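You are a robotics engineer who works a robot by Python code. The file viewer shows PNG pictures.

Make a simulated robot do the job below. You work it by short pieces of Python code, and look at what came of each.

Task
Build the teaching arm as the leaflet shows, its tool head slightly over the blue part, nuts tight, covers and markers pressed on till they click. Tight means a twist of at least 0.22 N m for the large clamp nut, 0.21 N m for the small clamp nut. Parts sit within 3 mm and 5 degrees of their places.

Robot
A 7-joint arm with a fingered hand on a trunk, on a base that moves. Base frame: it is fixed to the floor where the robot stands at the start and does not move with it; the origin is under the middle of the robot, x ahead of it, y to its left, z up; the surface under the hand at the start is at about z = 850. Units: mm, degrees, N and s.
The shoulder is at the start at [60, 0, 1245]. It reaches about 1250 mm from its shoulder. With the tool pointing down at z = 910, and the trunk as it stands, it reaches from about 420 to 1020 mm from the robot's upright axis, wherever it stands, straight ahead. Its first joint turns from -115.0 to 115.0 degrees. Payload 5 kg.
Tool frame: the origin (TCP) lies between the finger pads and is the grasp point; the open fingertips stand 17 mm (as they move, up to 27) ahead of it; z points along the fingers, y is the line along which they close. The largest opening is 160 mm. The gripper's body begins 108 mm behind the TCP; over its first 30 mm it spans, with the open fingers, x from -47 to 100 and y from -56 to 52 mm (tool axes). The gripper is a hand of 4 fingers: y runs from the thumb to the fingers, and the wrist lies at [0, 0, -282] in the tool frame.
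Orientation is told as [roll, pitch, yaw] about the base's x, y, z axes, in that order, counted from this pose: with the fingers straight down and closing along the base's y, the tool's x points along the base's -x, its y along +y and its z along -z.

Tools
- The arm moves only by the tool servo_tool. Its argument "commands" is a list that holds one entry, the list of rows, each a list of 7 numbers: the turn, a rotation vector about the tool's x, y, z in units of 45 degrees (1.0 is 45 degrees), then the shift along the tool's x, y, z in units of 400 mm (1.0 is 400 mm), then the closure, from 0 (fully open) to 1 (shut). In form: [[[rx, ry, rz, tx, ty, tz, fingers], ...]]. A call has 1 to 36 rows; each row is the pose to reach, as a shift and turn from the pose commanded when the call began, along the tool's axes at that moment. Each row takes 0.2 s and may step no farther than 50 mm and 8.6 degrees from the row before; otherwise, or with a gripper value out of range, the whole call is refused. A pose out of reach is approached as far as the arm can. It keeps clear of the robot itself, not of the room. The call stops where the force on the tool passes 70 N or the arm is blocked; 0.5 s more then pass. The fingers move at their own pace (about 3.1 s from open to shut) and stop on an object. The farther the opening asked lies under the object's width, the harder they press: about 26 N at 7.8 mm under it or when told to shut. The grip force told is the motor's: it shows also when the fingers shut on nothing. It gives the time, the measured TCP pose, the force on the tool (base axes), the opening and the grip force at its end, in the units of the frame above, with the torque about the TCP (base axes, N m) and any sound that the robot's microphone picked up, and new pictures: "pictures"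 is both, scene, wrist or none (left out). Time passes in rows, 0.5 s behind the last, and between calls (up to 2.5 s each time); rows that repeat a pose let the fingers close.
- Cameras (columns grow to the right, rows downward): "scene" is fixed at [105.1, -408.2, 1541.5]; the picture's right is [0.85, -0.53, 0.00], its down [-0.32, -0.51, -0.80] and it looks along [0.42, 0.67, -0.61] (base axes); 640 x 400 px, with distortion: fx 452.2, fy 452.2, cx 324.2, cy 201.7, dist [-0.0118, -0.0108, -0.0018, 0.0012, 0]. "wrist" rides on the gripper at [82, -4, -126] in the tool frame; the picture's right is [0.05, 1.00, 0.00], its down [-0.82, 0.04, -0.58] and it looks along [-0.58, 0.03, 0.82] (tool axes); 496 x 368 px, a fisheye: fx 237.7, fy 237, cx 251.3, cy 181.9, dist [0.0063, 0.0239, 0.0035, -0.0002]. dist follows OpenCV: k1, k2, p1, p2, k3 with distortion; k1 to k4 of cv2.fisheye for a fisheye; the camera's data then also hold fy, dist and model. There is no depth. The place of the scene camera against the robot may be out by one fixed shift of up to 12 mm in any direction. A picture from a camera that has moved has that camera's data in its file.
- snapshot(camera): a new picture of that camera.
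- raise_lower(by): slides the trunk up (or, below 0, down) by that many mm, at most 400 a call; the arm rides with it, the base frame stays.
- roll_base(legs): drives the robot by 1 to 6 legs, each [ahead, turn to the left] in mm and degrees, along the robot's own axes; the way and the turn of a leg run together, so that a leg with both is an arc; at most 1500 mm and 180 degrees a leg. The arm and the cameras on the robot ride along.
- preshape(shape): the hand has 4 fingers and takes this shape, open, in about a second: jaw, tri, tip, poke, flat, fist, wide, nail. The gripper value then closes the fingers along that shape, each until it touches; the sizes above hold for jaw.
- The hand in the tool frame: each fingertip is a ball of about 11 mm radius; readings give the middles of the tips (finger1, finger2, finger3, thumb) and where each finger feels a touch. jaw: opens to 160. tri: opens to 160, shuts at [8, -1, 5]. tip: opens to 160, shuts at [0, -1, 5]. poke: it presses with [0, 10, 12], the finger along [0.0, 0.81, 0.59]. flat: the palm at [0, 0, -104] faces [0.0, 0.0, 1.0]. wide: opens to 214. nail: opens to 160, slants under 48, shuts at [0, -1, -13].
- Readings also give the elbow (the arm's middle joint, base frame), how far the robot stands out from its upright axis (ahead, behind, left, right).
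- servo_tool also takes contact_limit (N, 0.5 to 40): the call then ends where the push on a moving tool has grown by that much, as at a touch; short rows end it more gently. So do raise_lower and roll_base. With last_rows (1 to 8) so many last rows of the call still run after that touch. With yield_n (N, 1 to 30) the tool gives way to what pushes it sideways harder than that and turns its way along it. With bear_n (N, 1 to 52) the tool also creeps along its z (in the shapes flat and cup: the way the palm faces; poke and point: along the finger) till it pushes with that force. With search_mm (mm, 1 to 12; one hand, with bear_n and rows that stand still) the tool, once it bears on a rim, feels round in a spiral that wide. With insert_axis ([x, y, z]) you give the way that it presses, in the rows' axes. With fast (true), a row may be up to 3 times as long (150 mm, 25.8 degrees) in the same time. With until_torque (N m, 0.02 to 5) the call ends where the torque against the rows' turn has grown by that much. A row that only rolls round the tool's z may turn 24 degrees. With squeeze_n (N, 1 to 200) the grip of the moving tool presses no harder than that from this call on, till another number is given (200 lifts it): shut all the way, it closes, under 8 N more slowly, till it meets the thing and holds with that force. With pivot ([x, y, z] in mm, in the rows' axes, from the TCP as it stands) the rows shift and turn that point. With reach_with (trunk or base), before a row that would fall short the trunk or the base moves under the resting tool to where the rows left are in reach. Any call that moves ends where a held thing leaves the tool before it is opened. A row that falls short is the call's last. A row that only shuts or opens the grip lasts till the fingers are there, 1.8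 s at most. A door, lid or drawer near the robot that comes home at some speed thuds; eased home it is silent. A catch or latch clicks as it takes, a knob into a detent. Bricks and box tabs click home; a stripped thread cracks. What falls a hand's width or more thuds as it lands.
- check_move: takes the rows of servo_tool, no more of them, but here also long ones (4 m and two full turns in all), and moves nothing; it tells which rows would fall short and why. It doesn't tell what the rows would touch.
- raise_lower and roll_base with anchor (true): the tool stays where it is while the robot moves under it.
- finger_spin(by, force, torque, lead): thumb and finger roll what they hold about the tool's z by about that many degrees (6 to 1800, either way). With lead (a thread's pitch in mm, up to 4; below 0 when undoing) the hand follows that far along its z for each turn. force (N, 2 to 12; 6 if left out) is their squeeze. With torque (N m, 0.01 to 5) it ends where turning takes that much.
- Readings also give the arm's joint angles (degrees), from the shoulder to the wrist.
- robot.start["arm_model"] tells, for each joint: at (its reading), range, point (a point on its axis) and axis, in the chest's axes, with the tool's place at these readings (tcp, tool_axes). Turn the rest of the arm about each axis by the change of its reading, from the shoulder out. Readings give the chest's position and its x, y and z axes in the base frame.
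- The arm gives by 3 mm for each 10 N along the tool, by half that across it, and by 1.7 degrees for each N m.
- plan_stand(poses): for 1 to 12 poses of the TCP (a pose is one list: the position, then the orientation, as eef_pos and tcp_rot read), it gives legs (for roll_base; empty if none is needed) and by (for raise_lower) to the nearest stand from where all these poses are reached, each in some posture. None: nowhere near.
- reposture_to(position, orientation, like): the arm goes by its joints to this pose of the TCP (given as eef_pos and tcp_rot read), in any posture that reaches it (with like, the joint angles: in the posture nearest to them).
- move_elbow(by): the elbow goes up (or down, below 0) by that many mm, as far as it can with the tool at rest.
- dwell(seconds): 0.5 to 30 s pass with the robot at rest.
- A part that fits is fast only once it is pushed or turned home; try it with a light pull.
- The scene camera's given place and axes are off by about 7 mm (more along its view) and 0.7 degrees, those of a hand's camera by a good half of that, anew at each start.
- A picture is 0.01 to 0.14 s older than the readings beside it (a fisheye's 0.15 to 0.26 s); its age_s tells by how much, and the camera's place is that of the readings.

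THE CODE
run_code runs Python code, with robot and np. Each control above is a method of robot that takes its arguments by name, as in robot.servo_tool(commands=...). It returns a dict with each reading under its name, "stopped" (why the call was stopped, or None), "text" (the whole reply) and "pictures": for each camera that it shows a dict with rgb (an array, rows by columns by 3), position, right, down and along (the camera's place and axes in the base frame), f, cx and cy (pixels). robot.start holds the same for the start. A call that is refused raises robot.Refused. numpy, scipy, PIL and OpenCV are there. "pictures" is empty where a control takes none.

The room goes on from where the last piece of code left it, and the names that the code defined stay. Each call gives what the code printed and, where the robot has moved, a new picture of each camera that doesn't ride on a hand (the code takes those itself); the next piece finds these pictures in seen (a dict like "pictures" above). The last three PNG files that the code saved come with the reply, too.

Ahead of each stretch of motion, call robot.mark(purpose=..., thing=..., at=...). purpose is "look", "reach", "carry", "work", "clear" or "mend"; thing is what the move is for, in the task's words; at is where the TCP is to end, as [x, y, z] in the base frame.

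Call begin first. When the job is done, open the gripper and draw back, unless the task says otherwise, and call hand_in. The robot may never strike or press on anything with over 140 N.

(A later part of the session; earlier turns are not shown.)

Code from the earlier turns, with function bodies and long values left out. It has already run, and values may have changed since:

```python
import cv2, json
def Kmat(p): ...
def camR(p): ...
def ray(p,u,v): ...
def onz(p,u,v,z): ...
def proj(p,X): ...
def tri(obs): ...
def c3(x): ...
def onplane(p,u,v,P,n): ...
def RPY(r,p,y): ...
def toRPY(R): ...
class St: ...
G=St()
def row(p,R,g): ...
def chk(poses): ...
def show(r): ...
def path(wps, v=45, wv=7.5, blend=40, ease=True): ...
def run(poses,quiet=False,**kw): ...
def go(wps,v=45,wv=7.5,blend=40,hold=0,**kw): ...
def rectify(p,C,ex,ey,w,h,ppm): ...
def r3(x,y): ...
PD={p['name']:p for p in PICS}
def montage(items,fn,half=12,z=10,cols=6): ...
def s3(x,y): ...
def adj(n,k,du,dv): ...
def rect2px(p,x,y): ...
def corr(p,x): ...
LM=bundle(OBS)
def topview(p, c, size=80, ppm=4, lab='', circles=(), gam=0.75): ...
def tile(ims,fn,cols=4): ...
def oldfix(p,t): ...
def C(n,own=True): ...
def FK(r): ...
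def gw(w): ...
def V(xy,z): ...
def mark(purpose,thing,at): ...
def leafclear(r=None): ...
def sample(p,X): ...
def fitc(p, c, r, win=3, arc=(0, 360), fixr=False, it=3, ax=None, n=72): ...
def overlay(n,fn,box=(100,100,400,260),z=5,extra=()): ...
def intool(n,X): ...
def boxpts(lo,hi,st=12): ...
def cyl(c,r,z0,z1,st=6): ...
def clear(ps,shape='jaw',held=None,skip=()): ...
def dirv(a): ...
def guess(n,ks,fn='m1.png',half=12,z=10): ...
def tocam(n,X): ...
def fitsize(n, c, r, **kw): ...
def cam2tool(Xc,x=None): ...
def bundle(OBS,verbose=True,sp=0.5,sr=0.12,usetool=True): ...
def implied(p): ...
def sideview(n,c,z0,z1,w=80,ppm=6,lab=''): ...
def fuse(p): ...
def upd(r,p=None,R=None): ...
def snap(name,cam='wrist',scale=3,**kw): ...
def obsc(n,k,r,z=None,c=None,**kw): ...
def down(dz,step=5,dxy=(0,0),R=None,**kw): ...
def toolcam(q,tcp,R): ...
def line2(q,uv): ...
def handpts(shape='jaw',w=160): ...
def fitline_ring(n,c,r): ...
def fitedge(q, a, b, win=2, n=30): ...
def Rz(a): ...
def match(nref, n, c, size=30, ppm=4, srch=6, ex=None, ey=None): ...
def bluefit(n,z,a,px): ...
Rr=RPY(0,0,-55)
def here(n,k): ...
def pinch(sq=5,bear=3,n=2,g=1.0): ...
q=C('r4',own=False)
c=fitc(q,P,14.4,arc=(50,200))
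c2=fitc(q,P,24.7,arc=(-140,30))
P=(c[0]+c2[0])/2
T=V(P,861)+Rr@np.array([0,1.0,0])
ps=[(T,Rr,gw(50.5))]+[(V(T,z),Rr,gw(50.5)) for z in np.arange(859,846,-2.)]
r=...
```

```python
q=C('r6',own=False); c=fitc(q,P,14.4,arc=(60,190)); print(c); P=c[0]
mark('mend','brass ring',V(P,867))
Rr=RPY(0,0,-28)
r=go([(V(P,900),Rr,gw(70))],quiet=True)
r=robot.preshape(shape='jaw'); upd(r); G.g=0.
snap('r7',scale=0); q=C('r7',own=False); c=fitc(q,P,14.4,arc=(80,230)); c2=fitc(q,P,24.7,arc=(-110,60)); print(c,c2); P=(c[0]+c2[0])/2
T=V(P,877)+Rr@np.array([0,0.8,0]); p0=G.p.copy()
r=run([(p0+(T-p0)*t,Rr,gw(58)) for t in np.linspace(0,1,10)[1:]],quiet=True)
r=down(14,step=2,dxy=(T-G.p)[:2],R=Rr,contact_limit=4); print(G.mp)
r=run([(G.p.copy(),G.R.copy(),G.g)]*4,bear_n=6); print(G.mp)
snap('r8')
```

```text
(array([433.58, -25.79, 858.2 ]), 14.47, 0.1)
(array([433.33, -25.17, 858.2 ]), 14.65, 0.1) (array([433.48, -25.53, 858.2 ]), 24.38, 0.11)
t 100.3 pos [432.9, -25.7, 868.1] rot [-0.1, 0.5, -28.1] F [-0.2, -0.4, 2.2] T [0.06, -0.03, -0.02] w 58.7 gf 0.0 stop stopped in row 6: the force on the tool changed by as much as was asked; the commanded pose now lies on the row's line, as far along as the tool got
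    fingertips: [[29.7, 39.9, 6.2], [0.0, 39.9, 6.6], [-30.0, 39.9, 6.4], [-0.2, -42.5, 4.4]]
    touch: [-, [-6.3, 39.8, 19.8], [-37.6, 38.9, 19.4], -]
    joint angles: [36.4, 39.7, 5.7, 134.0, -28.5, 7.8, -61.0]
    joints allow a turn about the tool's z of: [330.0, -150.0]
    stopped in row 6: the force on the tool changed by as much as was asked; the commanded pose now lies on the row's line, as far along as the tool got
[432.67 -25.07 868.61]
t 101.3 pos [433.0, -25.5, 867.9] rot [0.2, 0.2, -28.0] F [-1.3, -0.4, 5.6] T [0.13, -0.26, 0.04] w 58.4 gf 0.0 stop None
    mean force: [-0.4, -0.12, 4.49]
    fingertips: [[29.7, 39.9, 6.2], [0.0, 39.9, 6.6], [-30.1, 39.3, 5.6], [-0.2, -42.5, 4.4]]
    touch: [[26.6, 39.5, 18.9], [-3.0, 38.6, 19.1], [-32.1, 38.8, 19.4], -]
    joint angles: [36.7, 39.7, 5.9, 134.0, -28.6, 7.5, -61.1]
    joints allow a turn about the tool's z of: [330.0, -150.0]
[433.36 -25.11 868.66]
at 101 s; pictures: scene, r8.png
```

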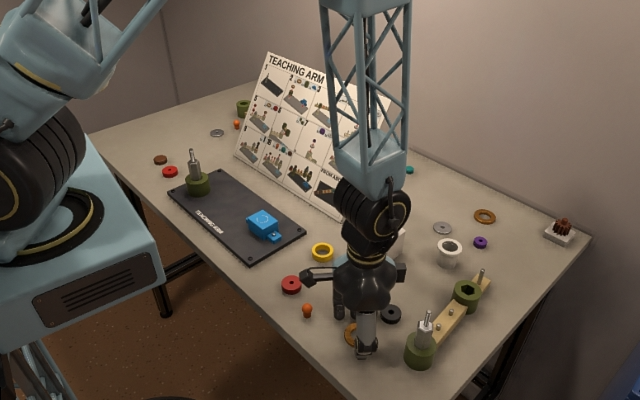

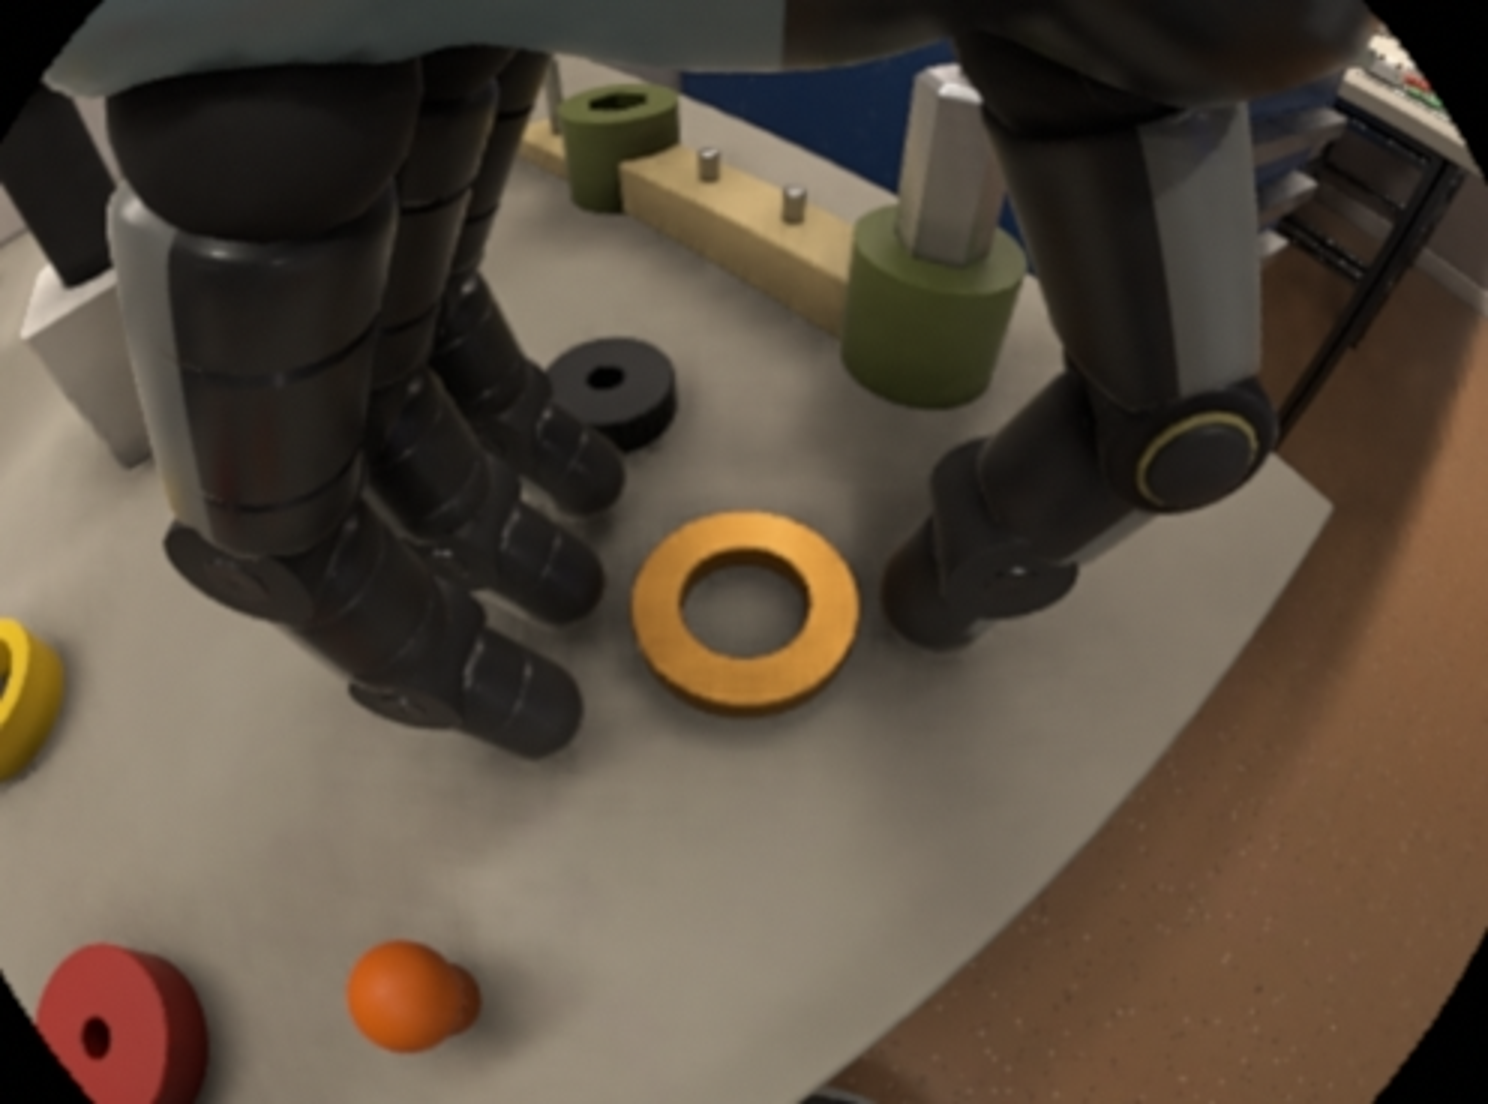

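```python
mark('reach','brass ring',G.p)
r=run([(G.p.copy(),G.R.copy(),gw(25))]*2,squeeze_n=9,bear_n=7); print(G.mp)
snap('r9')
```

```text
t 102.2 pos [433.1, -25.7, 868.1] rot [-0.1, 0.2, -28.0] F [-0.7, 0.6, 4.4] T [0.01, 0.01, 0.0] w 39.1 gf 5.6 stop None
    mean force: [0.26, 0.12, 6.89]
    fingertips: [[30.4, 28.9, 5.9], [0.2, 31.6, 5.5], [-29.5, 28.6, 6.3], [-1.0, -33.0, 4.6]]
    touch: [-, [-0.8, 27.2, 14.7], -, [0.0, -27.8, 12.6]]
    joint angles: [36.1, 39.6, 5.5, 134.1, -28.6, 7.5, -60.9]
    joints allow a turn about the tool's z of: [330.0, -150.0]
[433.21 -24.82 868.89]
at 102 s; pictures: scene, r9.png
```

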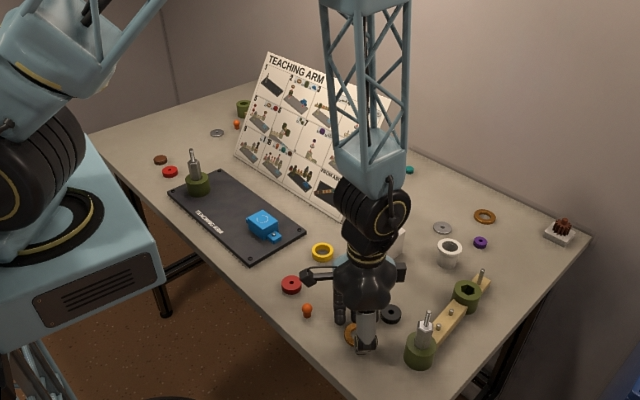

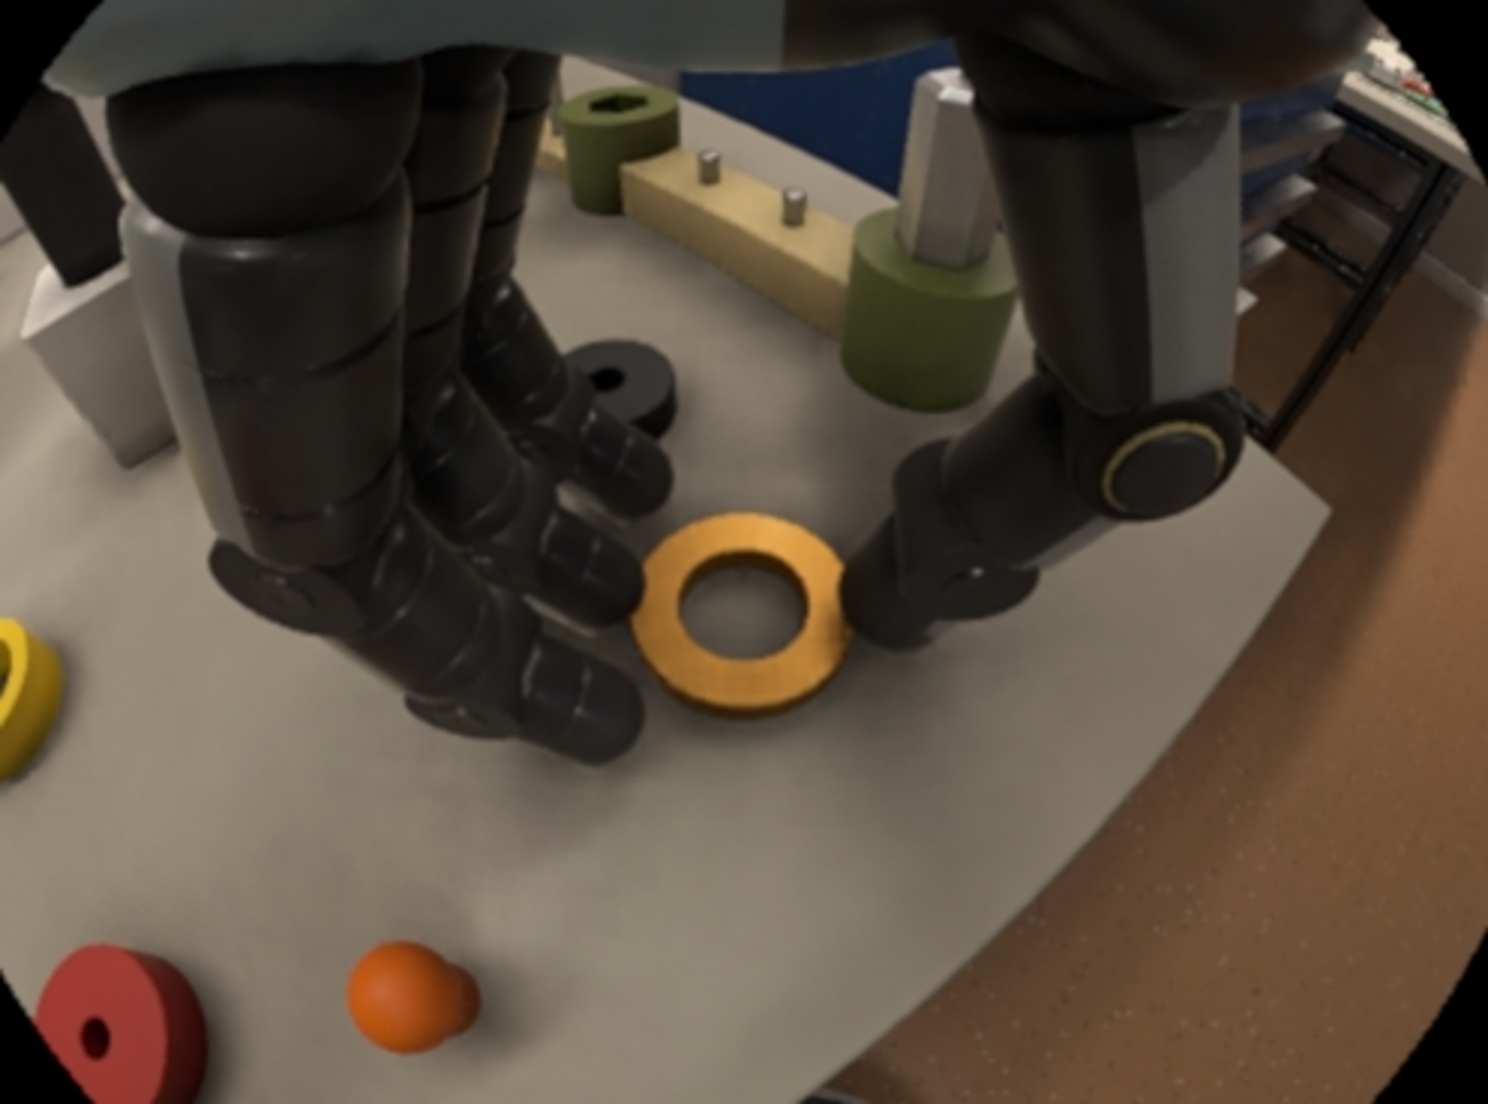

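```python
mark('carry','brass ring',V(LM['post'],921))
p0=G.p.copy(); r=run([(p0+[0,0,z],Rr,G.g) for z in (1,2.5,4,6,8)]); print(G.mp)
snap('r10')
```

```text
t 104.0 pos [434.1, -24.9, 874.2] rot [-0.1, 0.2, -28.0] F [-0.5, 0.4, 1.2] T [-0.04, 0.02, -0.03] w 26.8 gf 8.3 stop stopped in row 5: the held thing left the tool; the commanded pose is now the measured one
    fingertips: [[29.8, 21.4, 6.0], [-0.6, 24.2, 6.5], [-29.8, 21.0, 5.6], [-0.3, -24.8, 2.7]]
    touch: [-, [-5.8, 22.5, 17.4], -, [6.5, -25.8, 17.7]]
    joint angles: [36.6, 38.9, 6.1, 134.2, -28.4, 8.3, -61.0]
    joints allow a turn about the tool's z of: [330.0, -150.0]
    stopped in row 5: the held thing left the tool; the commanded pose is now the measured one
[433.73 -24.34 874.69]
at 104 s; pictures: scene, r10.png
```

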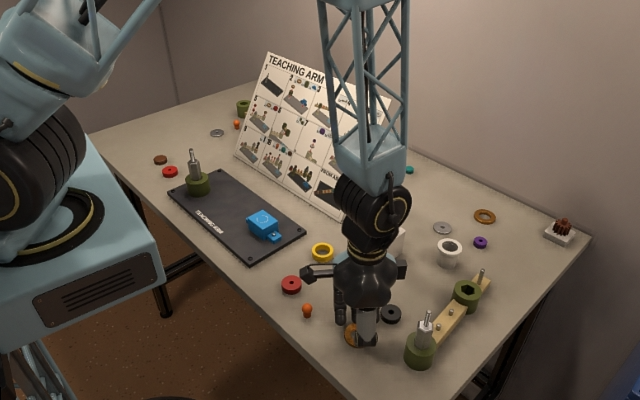

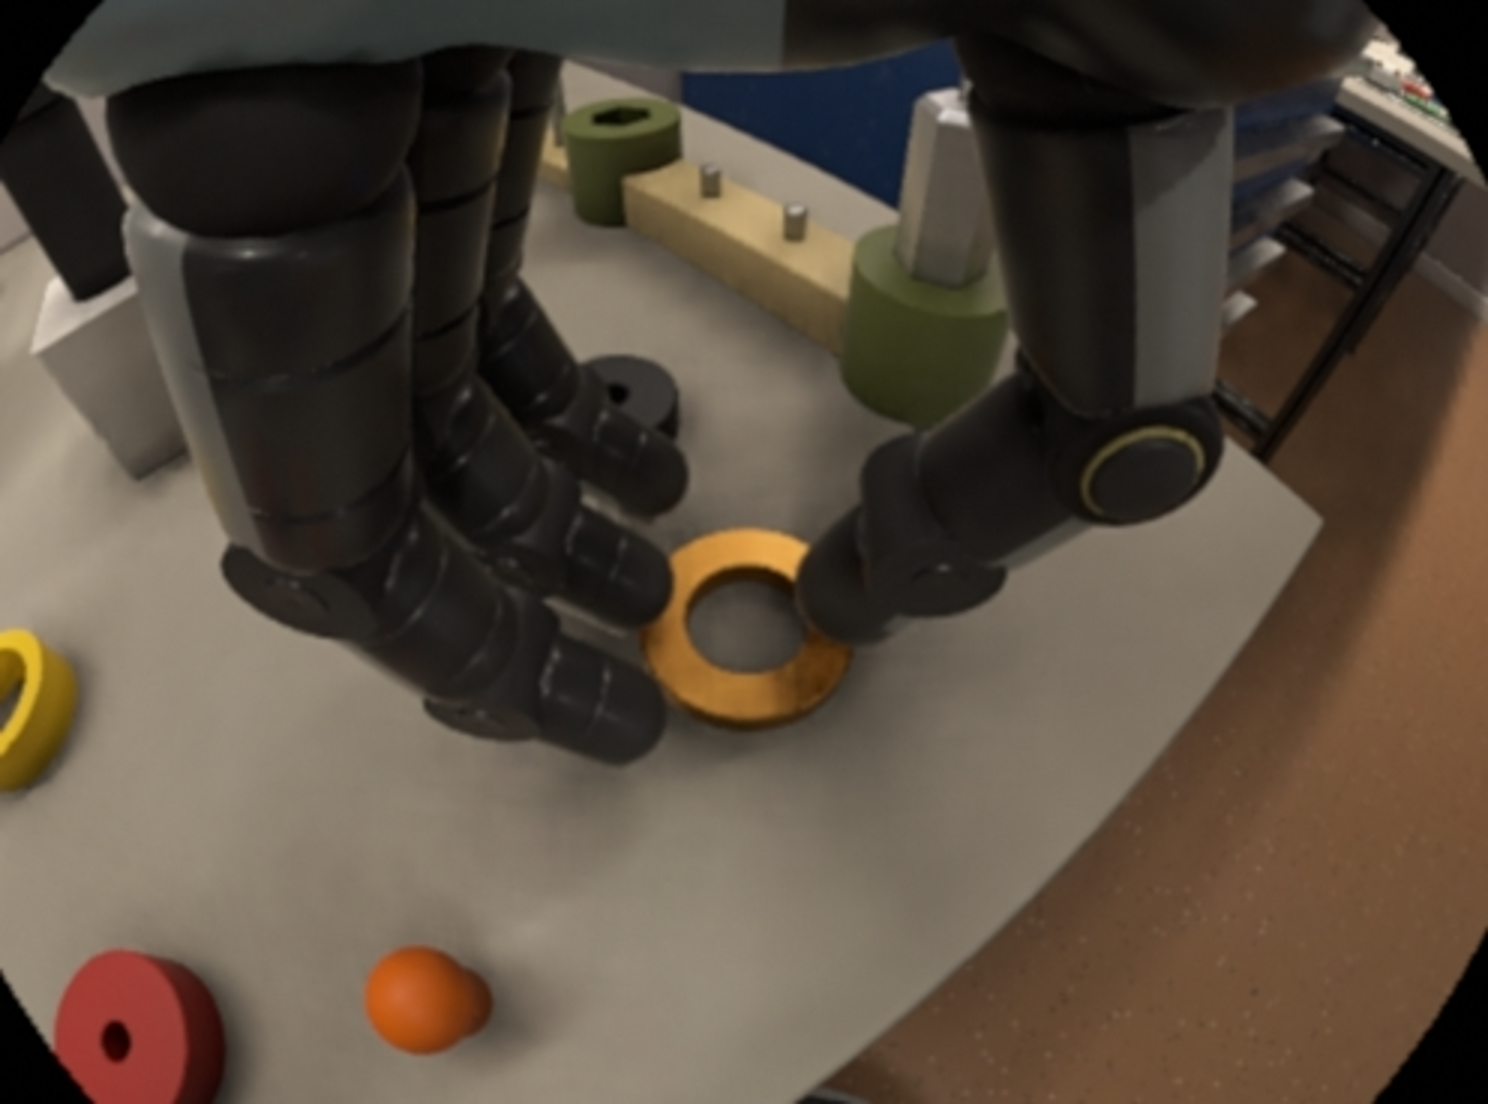

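```python
q=C('r10',own=False); c=fitc(q,P,14.4,arc=(90,220)); print(c); P=c[0]
mark('mend','brass ring',V(P,852))
r=run([(V(G.p,876),Rr,gw(40)),(V(P,885),Rr,gw(60)),(V(P,897),Rr,gw(80))],quiet=True)
r=robot.preshape(shape='nail'); upd(r); G.g=0.
snap('r11',scale=0); q=C('r11',own=False); c=fitc(q,P,14.4,arc=(80,230)); c2=fitc(q,P,24.7,arc=(-110,60)); print(c,c2); P=(c[0]+c2[0])/2
T=V(P,866)+Rr@np.array([0,1.5,0]); p0=G.p.copy()
r=run([(p0+(T-p0)*t,Rr,gw(50)) for t in np.linspace(0,1,12)[1:]**1.3]); print(G.mp-T)
r=down(18,step=2.25,dxy=(T-G.p)[:2],R=Rr,contact_limit=3); print(G.mp)
r=run([(G.p.copy(),G.R.copy(),G.g)]*3,bear_n=3.5); print(G.mp)
snap('r12')
```

```text
(array([432.98, -25.24, 858.2 ]), 14.52, 0.07)
(array([434.  , -25.08, 858.2 ]), 14.61, 0.09) (array([434.22, -25.46, 858.2 ]), 24.33, 0.11)
t 108.7 pos [435.0, -25.4, 865.5] rot [-0.1, -0.2, -28.0] F [-0.7, -0.2, -1.3] T [-0.01, 0.01, 0.01] w 51.4 gf 0.2 stop None
    fingertips: [[29.9, 122.8, -13.1], [0.1, 33.4, -10.4], [-30.4, 124.0, -14.4], [-0.1, -38.6, -10.0]]
    joint angles: [35.4, 39.8, 4.8, 134.1, -28.9, 6.6, -60.4]
    joints allow a turn about the tool's z of: [330.0, -160.0]
[ 0.54 -1.15  0.67]
t 111.1 pos [434.3, -24.2, 852.4] rot [0.1, 0.2, -28.0] F [-0.6, -0.3, 1.8] T [0.05, 0.02, 0.01] w 49.7 gf 0.1 stop stopped in row 8: the force on the tool changed by as much as was asked; the commanded pose now lies on the row's line, as far along as the tool got
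    fingertips: [[29.9, 122.8, -13.1], [-0.3, 35.0, -10.1], [-30.4, 125.9, -14.9], [0.1, -37.9, -13.1]]
    touch: [-, [-1.4, 29.8, 0.8], -, -]
    joint angles: [34.7, 42.0, 4.0, 133.4, -29.1, 5.5, -60.1]
    joints allow a turn about the tool's z of: [330.0, -160.0]
    stopped in row 8: the force on the tool changed by as much as was asked; the commanded pose now lies on the row's line, as far along as the tool got
[434.59 -23.93 852.  ]
t 112.2 pos [434.0, -24.0, 852.3] rot [0.2, 0.2, -28.1] F [-0.6, 0.1, 4.1] T [0.0, -0.04, -0.03] w 49.7 gf 0.1 stop None
    mean force: [0.91, 0.0, 2.69]
    fingertips: [[29.9, 122.8, -13.1], [-0.3, 35.0, -10.1], [-30.4, 125.9, -14.9], [0.1, -37.9, -13.1]]
    touch: [-, [-0.9, 29.6, 0.7], -, [-2.1, -30.2, 1.7]]
    joint angles: [34.9, 42.0, 4.1, 133.5, -29.1, 5.3, -60.2]
    joints allow a turn about the tool's z of: [330.0, -160.0]
[434.17 -23.74 851.91]
at 112 s; pictures: scene, r12.png
```

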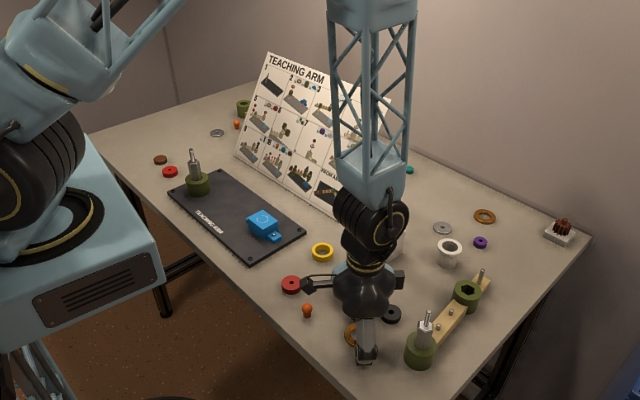

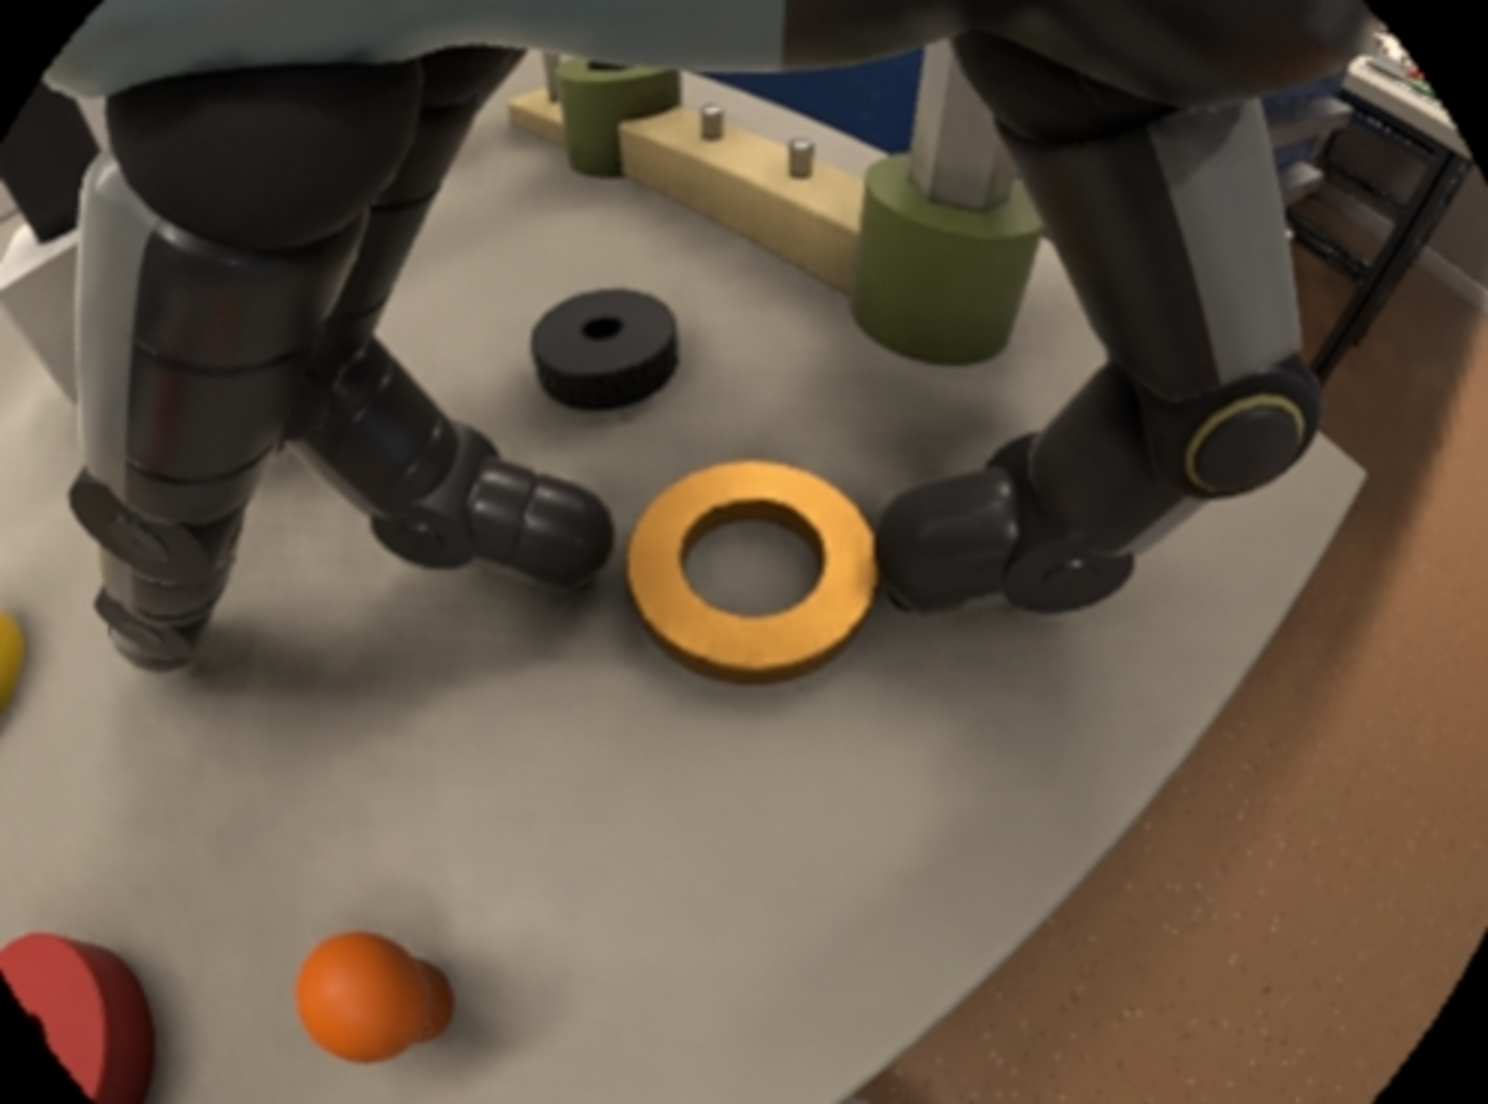

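```python
mark('reach','brass ring',G.p)
r=pinch(10,3,n=4); print(G.mp)
snap('r13',scale=0)
mark('carry','brass ring',V(LM['post'],905))
p0=G.p.copy(); r=run([(p0+[0,0,z],G.R,1.0) for z in (0.5,1,1.5,2,2.7,3.5,4.5,6)]); print(G.mp)
snap('r14')
```

```text
t 113.5 pos [434.6, -22.2, 849.8] rot [0.4, 0.1, -28.1] F [0.5, 2.0, 5.3] T [0.39, -0.21, 0.04] w 43.7 gf 5.1 stop None
    mean force: [0.23, 0.36, 1.9]
    fingertips: [[29.8, 116.1, -8.2], [0.4, 28.9, -12.7], [-30.2, 116.6, -7.9], [0.3, -35.1, -13.4]]
    touch: [[29.4, 115.6, 1.3], [-1.5, 21.0, -7.9], [-29.2, 116.3, 1.3], [0.8, -27.1, -8.1]]
    joint angles: [35.4, 42.1, 4.6, 133.4, -29.1, 5.3, -60.3]
    joints allow a turn about the tool's z of: [330.0, -160.0]
[435.15 -22.36 850.48]
t 115.6 pos [434.5, -23.5, 855.4] rot [0.3, 0.2, -28.1] F [0.5, 0.9, 2.4] T [0.33, -0.17, -0.03] w 35.8 gf 8.8 stop None
    fingertips: [[30.1, 108.2, -3.6], [-0.4, 27.0, -11.8], [-30.3, 109.9, -3.8], [-0.3, -33.5, -13.4]]
    touch: [[29.5, 108.3, 5.9], [-3.6, 21.1, -1.8], [-29.8, 109.7, 6.0], [5.3, -24.8, -2.2]]
    joint angles: [35.7, 41.5, 4.9, 133.7, -29.1, 5.8, -60.4]
    joints allow a turn about the tool's z of: [330.0, -160.0]
[434.17 -22.9  855.38]
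at 116 s; pictures: scene, r14.png
```

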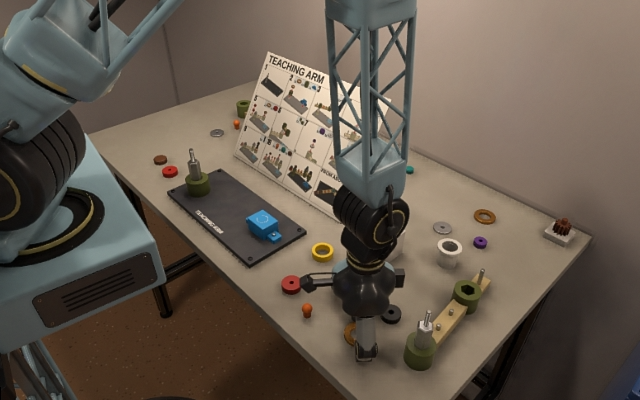

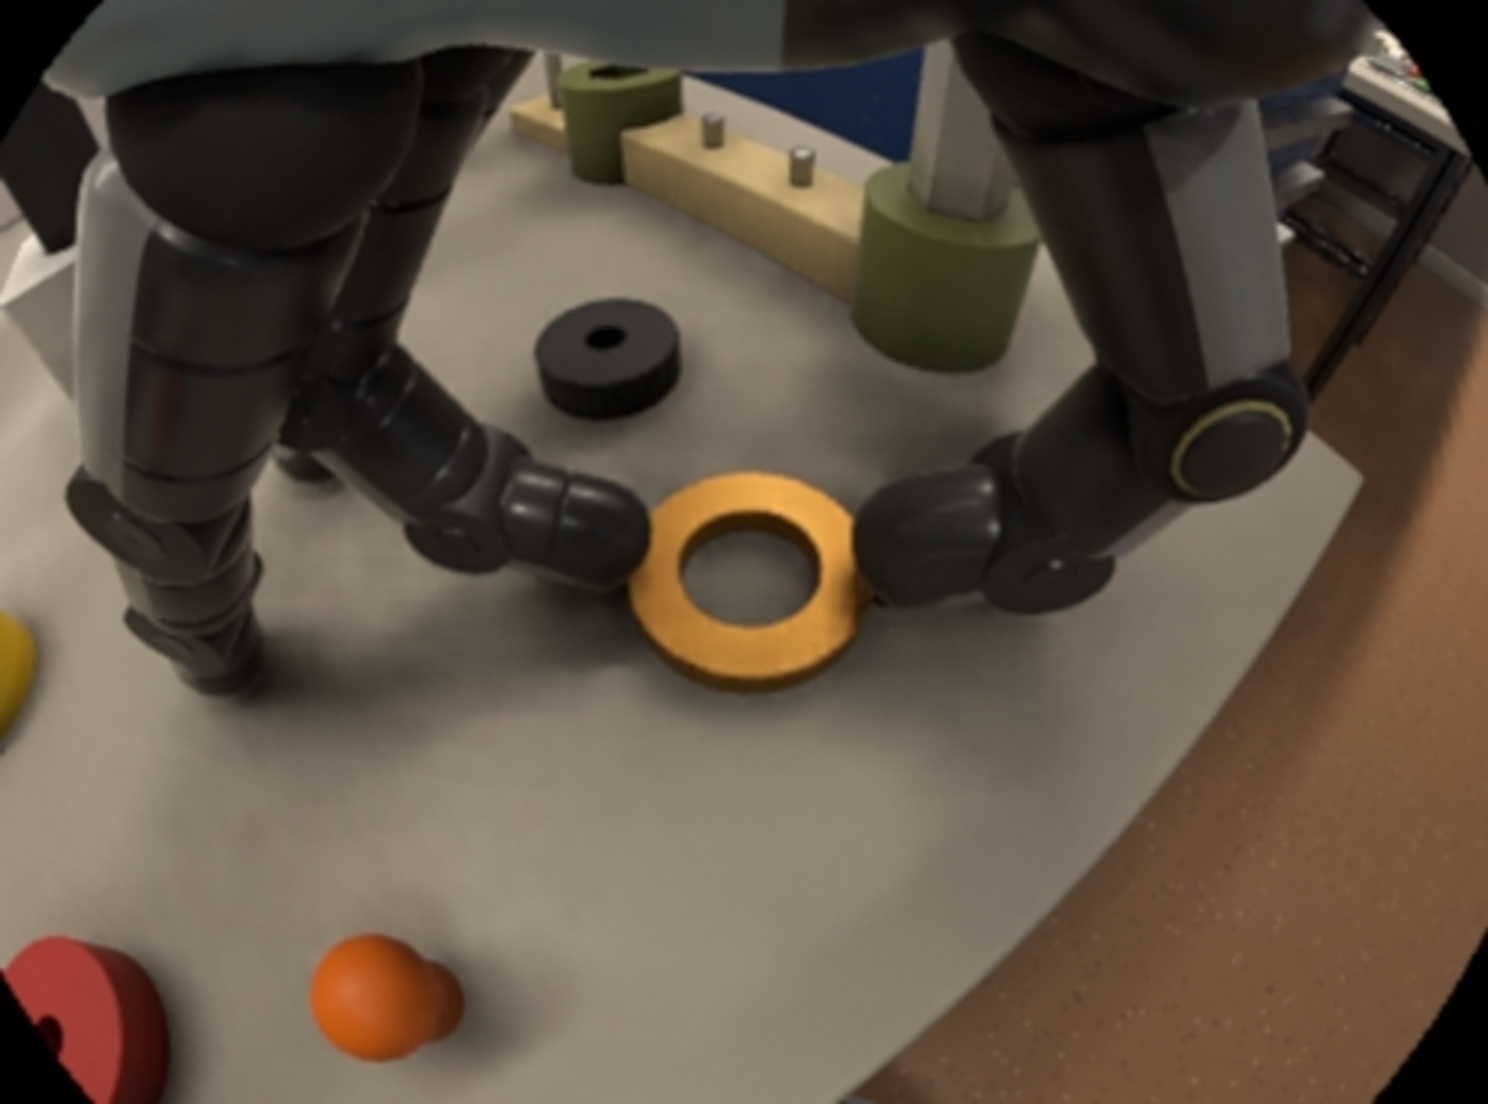

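```python
p0=G.p.copy(); r=run([(p0+[0,0,z],Rr,1.0) for z in (1,2.5,4.5,7,10)]); print(G.mp)
snap('r15')
def ringfit(n,z,a):
    q=C(n,own=False); p=PD[n]; c0=onz(q,*r3(750,565),z)
    c,rr,e_=fitc(q,c0,14.4,arc=(a+100,a+260)); c2,rr2,e2=fitc(q,c,24.6,arc=(a-55,a+55)); return intool(n,c),rr,intool(n,c2),rr2
for n in('r13','r14','r15'): print(n,PD[n]['tcp'][2],ringfit(n,858.2 if n!='r15' else PD[n]['tcp'][2]+2,-28))
```

```text
t 117.2 pos [434.5, -24.5, 864.0] rot [0.0, 0.2, -28.1] F [-0.4, 0.9, -1.0] T [0.03, -0.02, 0.0] w 34.7 gf 9.8 stop None
    fingertips: [[30.1, 96.4, 4.7], [0.7, 27.9, -10.7], [-30.6, 99.1, 2.8], [-0.2, -32.4, -12.1]]
    touch: [-, [-3.4, 21.3, -1.2], -, [3.5, -24.6, -1.0]]
    joint angles: [35.4, 40.2, 5.0, 133.9, -28.9, 7.0, -60.2]
    joints allow a turn about the tool's z of: [330.0, -160.0]
[434.64 -23.67 864.58]
r13 849.8697430814627 (array([-0.34, -1.72, -8.35]), 14.51, array([-0.83, -1.83, -8.35]), 24.56)
r14 855.3885159470009 (array([-0.65, -1.18, -2.82]), 14.71, array([-0.45, -1.35, -2.82]), 25.27)
r15 864.2247646815213 (array([-0.74, -0.77, -2.  ]), 14.5, array([-1.23, -1.37, -2.  ]), 24.82)
at 117 s; pictures: scene, r15.png
```

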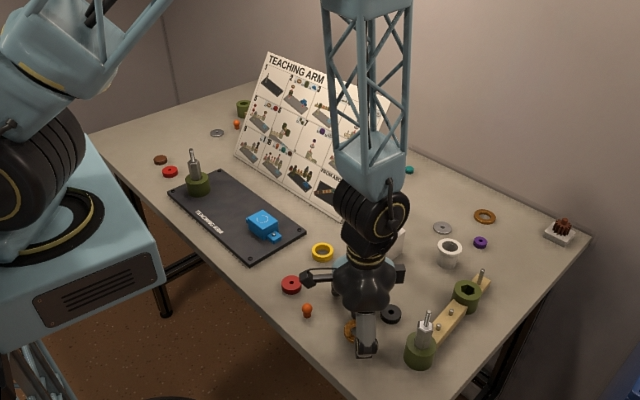

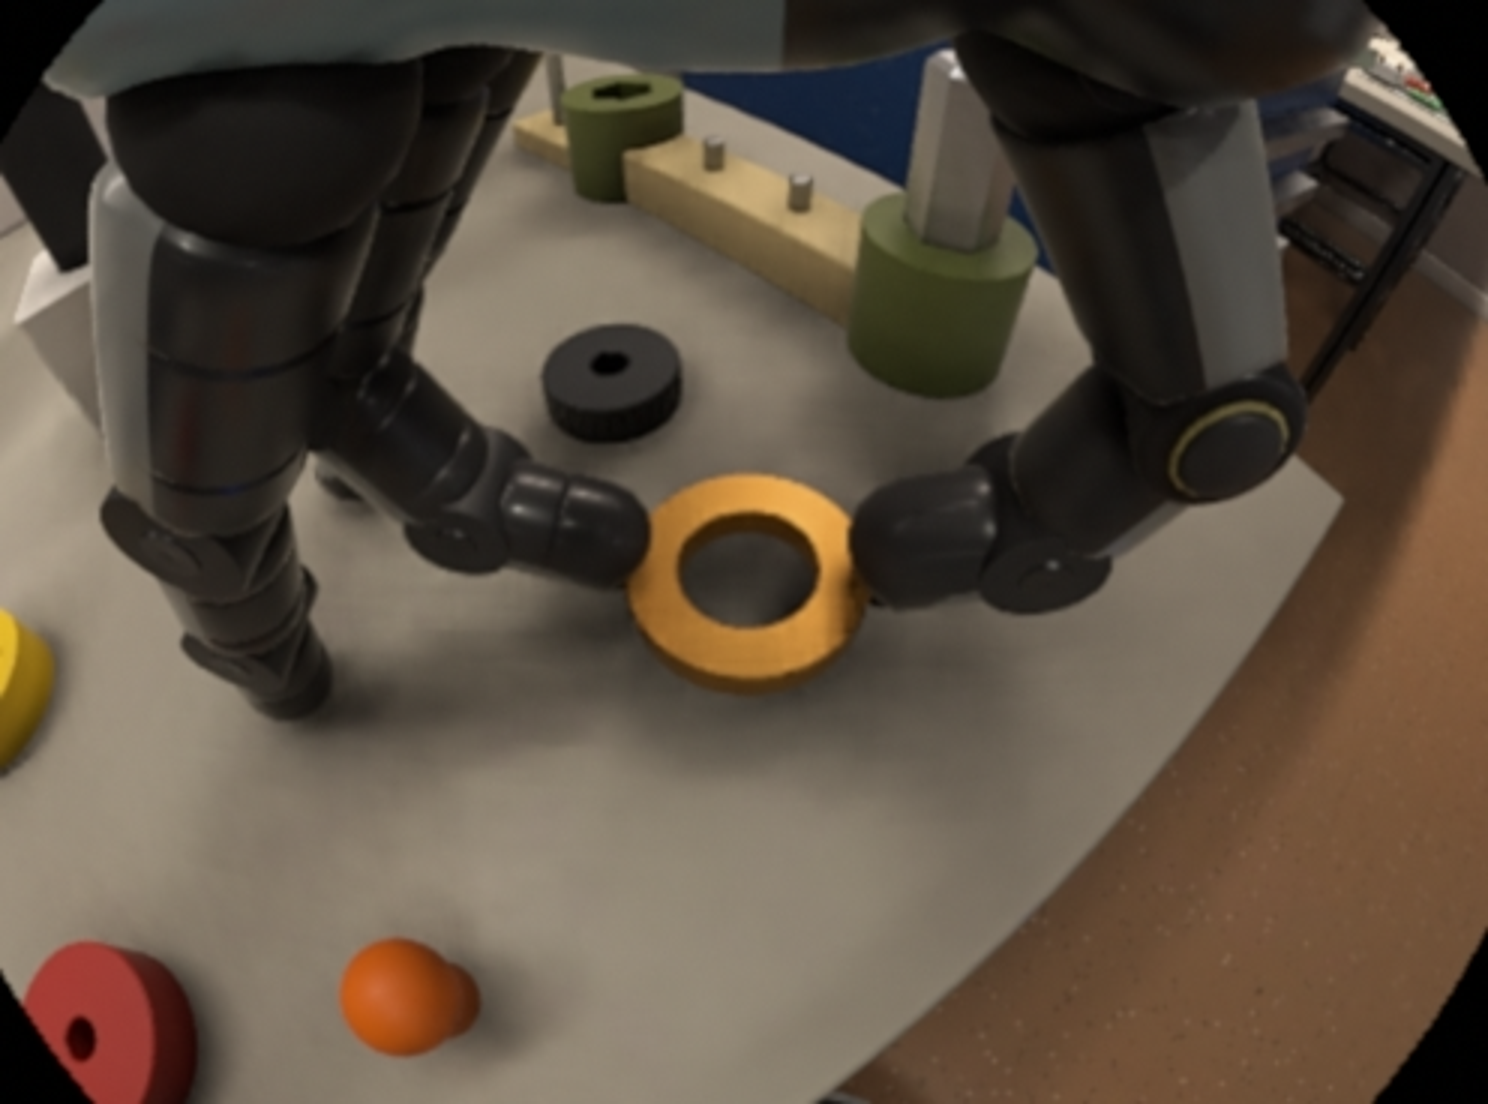

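```python
r=robot.dwell(seconds=1.5); upd(r); show(r)
snap('r16')
print(ringfit('r16',PD['r16']['tcp'][2]+2,-28))
A=rectify(C('r15',own=False),PD['r15']['tcp'],[0,-1,0],[-1,0,0],10,10,2)
def pxshift(n1,n2,box):
    a=cv2.cvtColor(PD[n1]['rgb'],cv2.COLOR_RGB2GRAY).astype(np.float32)[box[1]:box[3],box[0]:box[2]]; b=cv2.cvtColor(PD[n2]['rgb'],cv2.COLOR_RGB2GRAY).astype(np.float32)[box[1]:box[3],box[0]:box[2]]
    W=np.eye(2,3,dtype=np.float32); cv2.findTransformECC(a,b,W,cv2.MOTION_TRANSLATION); return W[:,2]
print(pxshift('r14','r15',(222,145,272,213)),pxshift('r15','r16',(222,145,272,213)))
```

```text
t 118.7 pos [434.5, -24.5, 864.3] rot [-0.1, 0.2, -28.1] F [0.5, 0.0, 0.2] T [0.07, -0.09, 0.02] w 34.7 gf 10.0 stop None
    mean force: [0.01, 0.32, -0.47]
    fingertips: [[30.1, 94.6, 4.2], [0.7, 27.9, -10.7], [-29.6, 95.9, 4.1], [-0.2, -32.4, -12.1]]
    touch: [[29.8, 93.8, 14.5], [-3.4, 21.1, -1.3], [-30.5, 95.2, 14.4], [4.1, -25.0, -1.4]]
    joint angles: [35.5, 40.2, 5.0, 134.0, -28.9, 7.0, -60.2]
(array([-0.83, -0.78, -2.  ]), 14.55, array([-1.14, -1.32, -2.  ]), 24.89)
[ 0.84 -0.59] [ 0.   -0.01]
at 119 s; pictures: scene, r16.png
```

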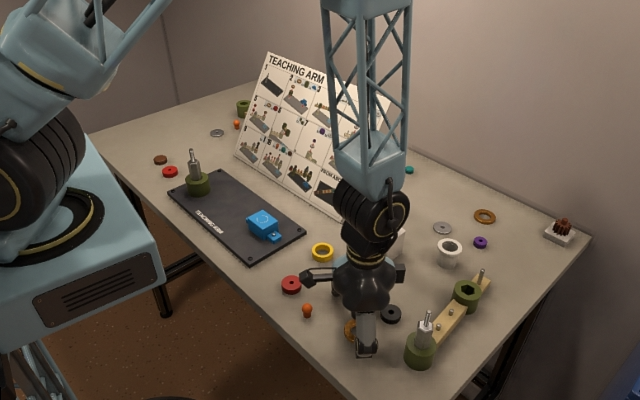

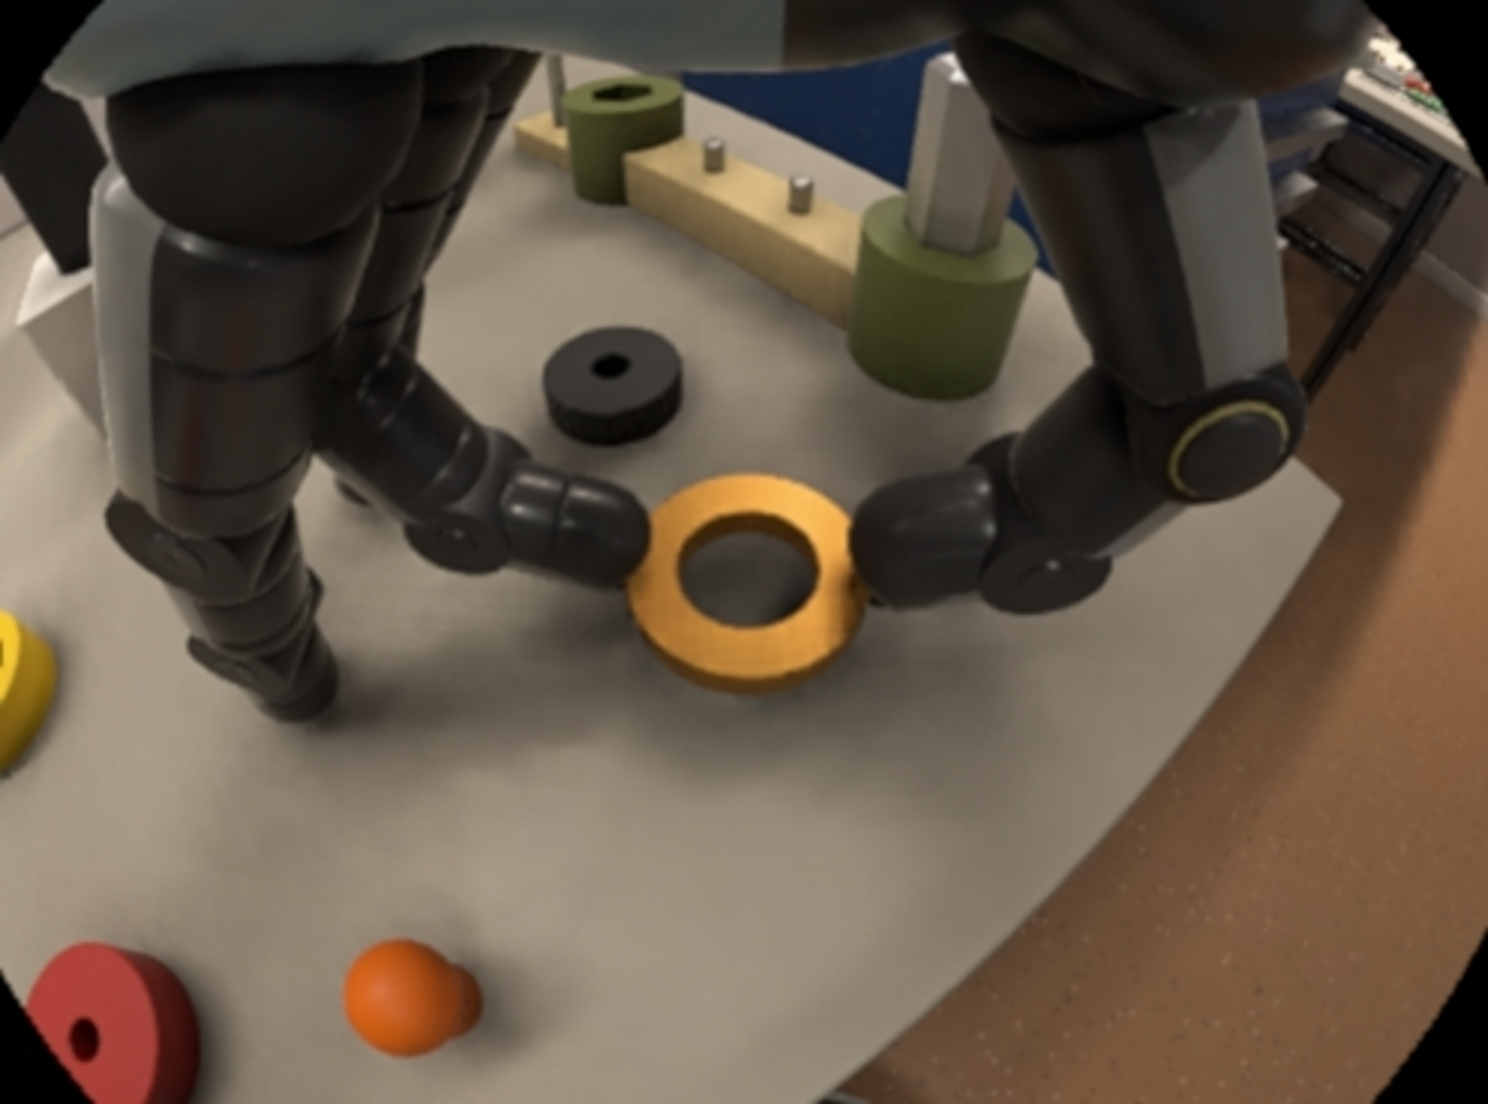

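```python
post=LM['post']; p0=G.p.copy(); offr=np.array([-1.0,-1.0,0]); T=V(post,966)-Rr@offr
wps=[(V(p0,915),Rr,1.),([400,230,990],Rr,1.),(V(T,1025)+[12,-60,0],Rr,1.),(V(T,1020),Rr,1.),(T,Rr,1.)]
ps=path(wps,v=35,blend=35); print(len(ps),clear([(a,b,gw(50)) for a,b,c in ps[:-3]],'nail'))
r=run(ps); print(G.mp-T)
snap('r17')
```

```text
21 {'leaflet': 111, 'post': 18, 'tool': 39, 'epost': 34, 'blue': 66}
t 123.4 pos [335.6, 530.9, 961.4] rot [-0.3, -0.3, -28.0] F [-0.8, -1.0, -0.8] T [0.01, 0.0, 0.01] w 34.4 gf 10.0 stop None
    fingertips: [[30.1, 94.6, 4.2], [0.7, 27.9, -10.7], [-29.6, 95.9, 4.1], [-0.2, -32.4, -12.1]]
    touch: [-, [-0.8, 22.2, -1.6], -, [1.0, -24.4, -0.7]]
    joint angles: [-35.0, 28.8, 12.1, 132.5, -17.7, 20.4, 5.0]
    joints allow a turn about the tool's z of: [250.0, -220.0]
[-0.28 -0.18 -3.74]
at 123 s; pictures: scene, r17.png
```

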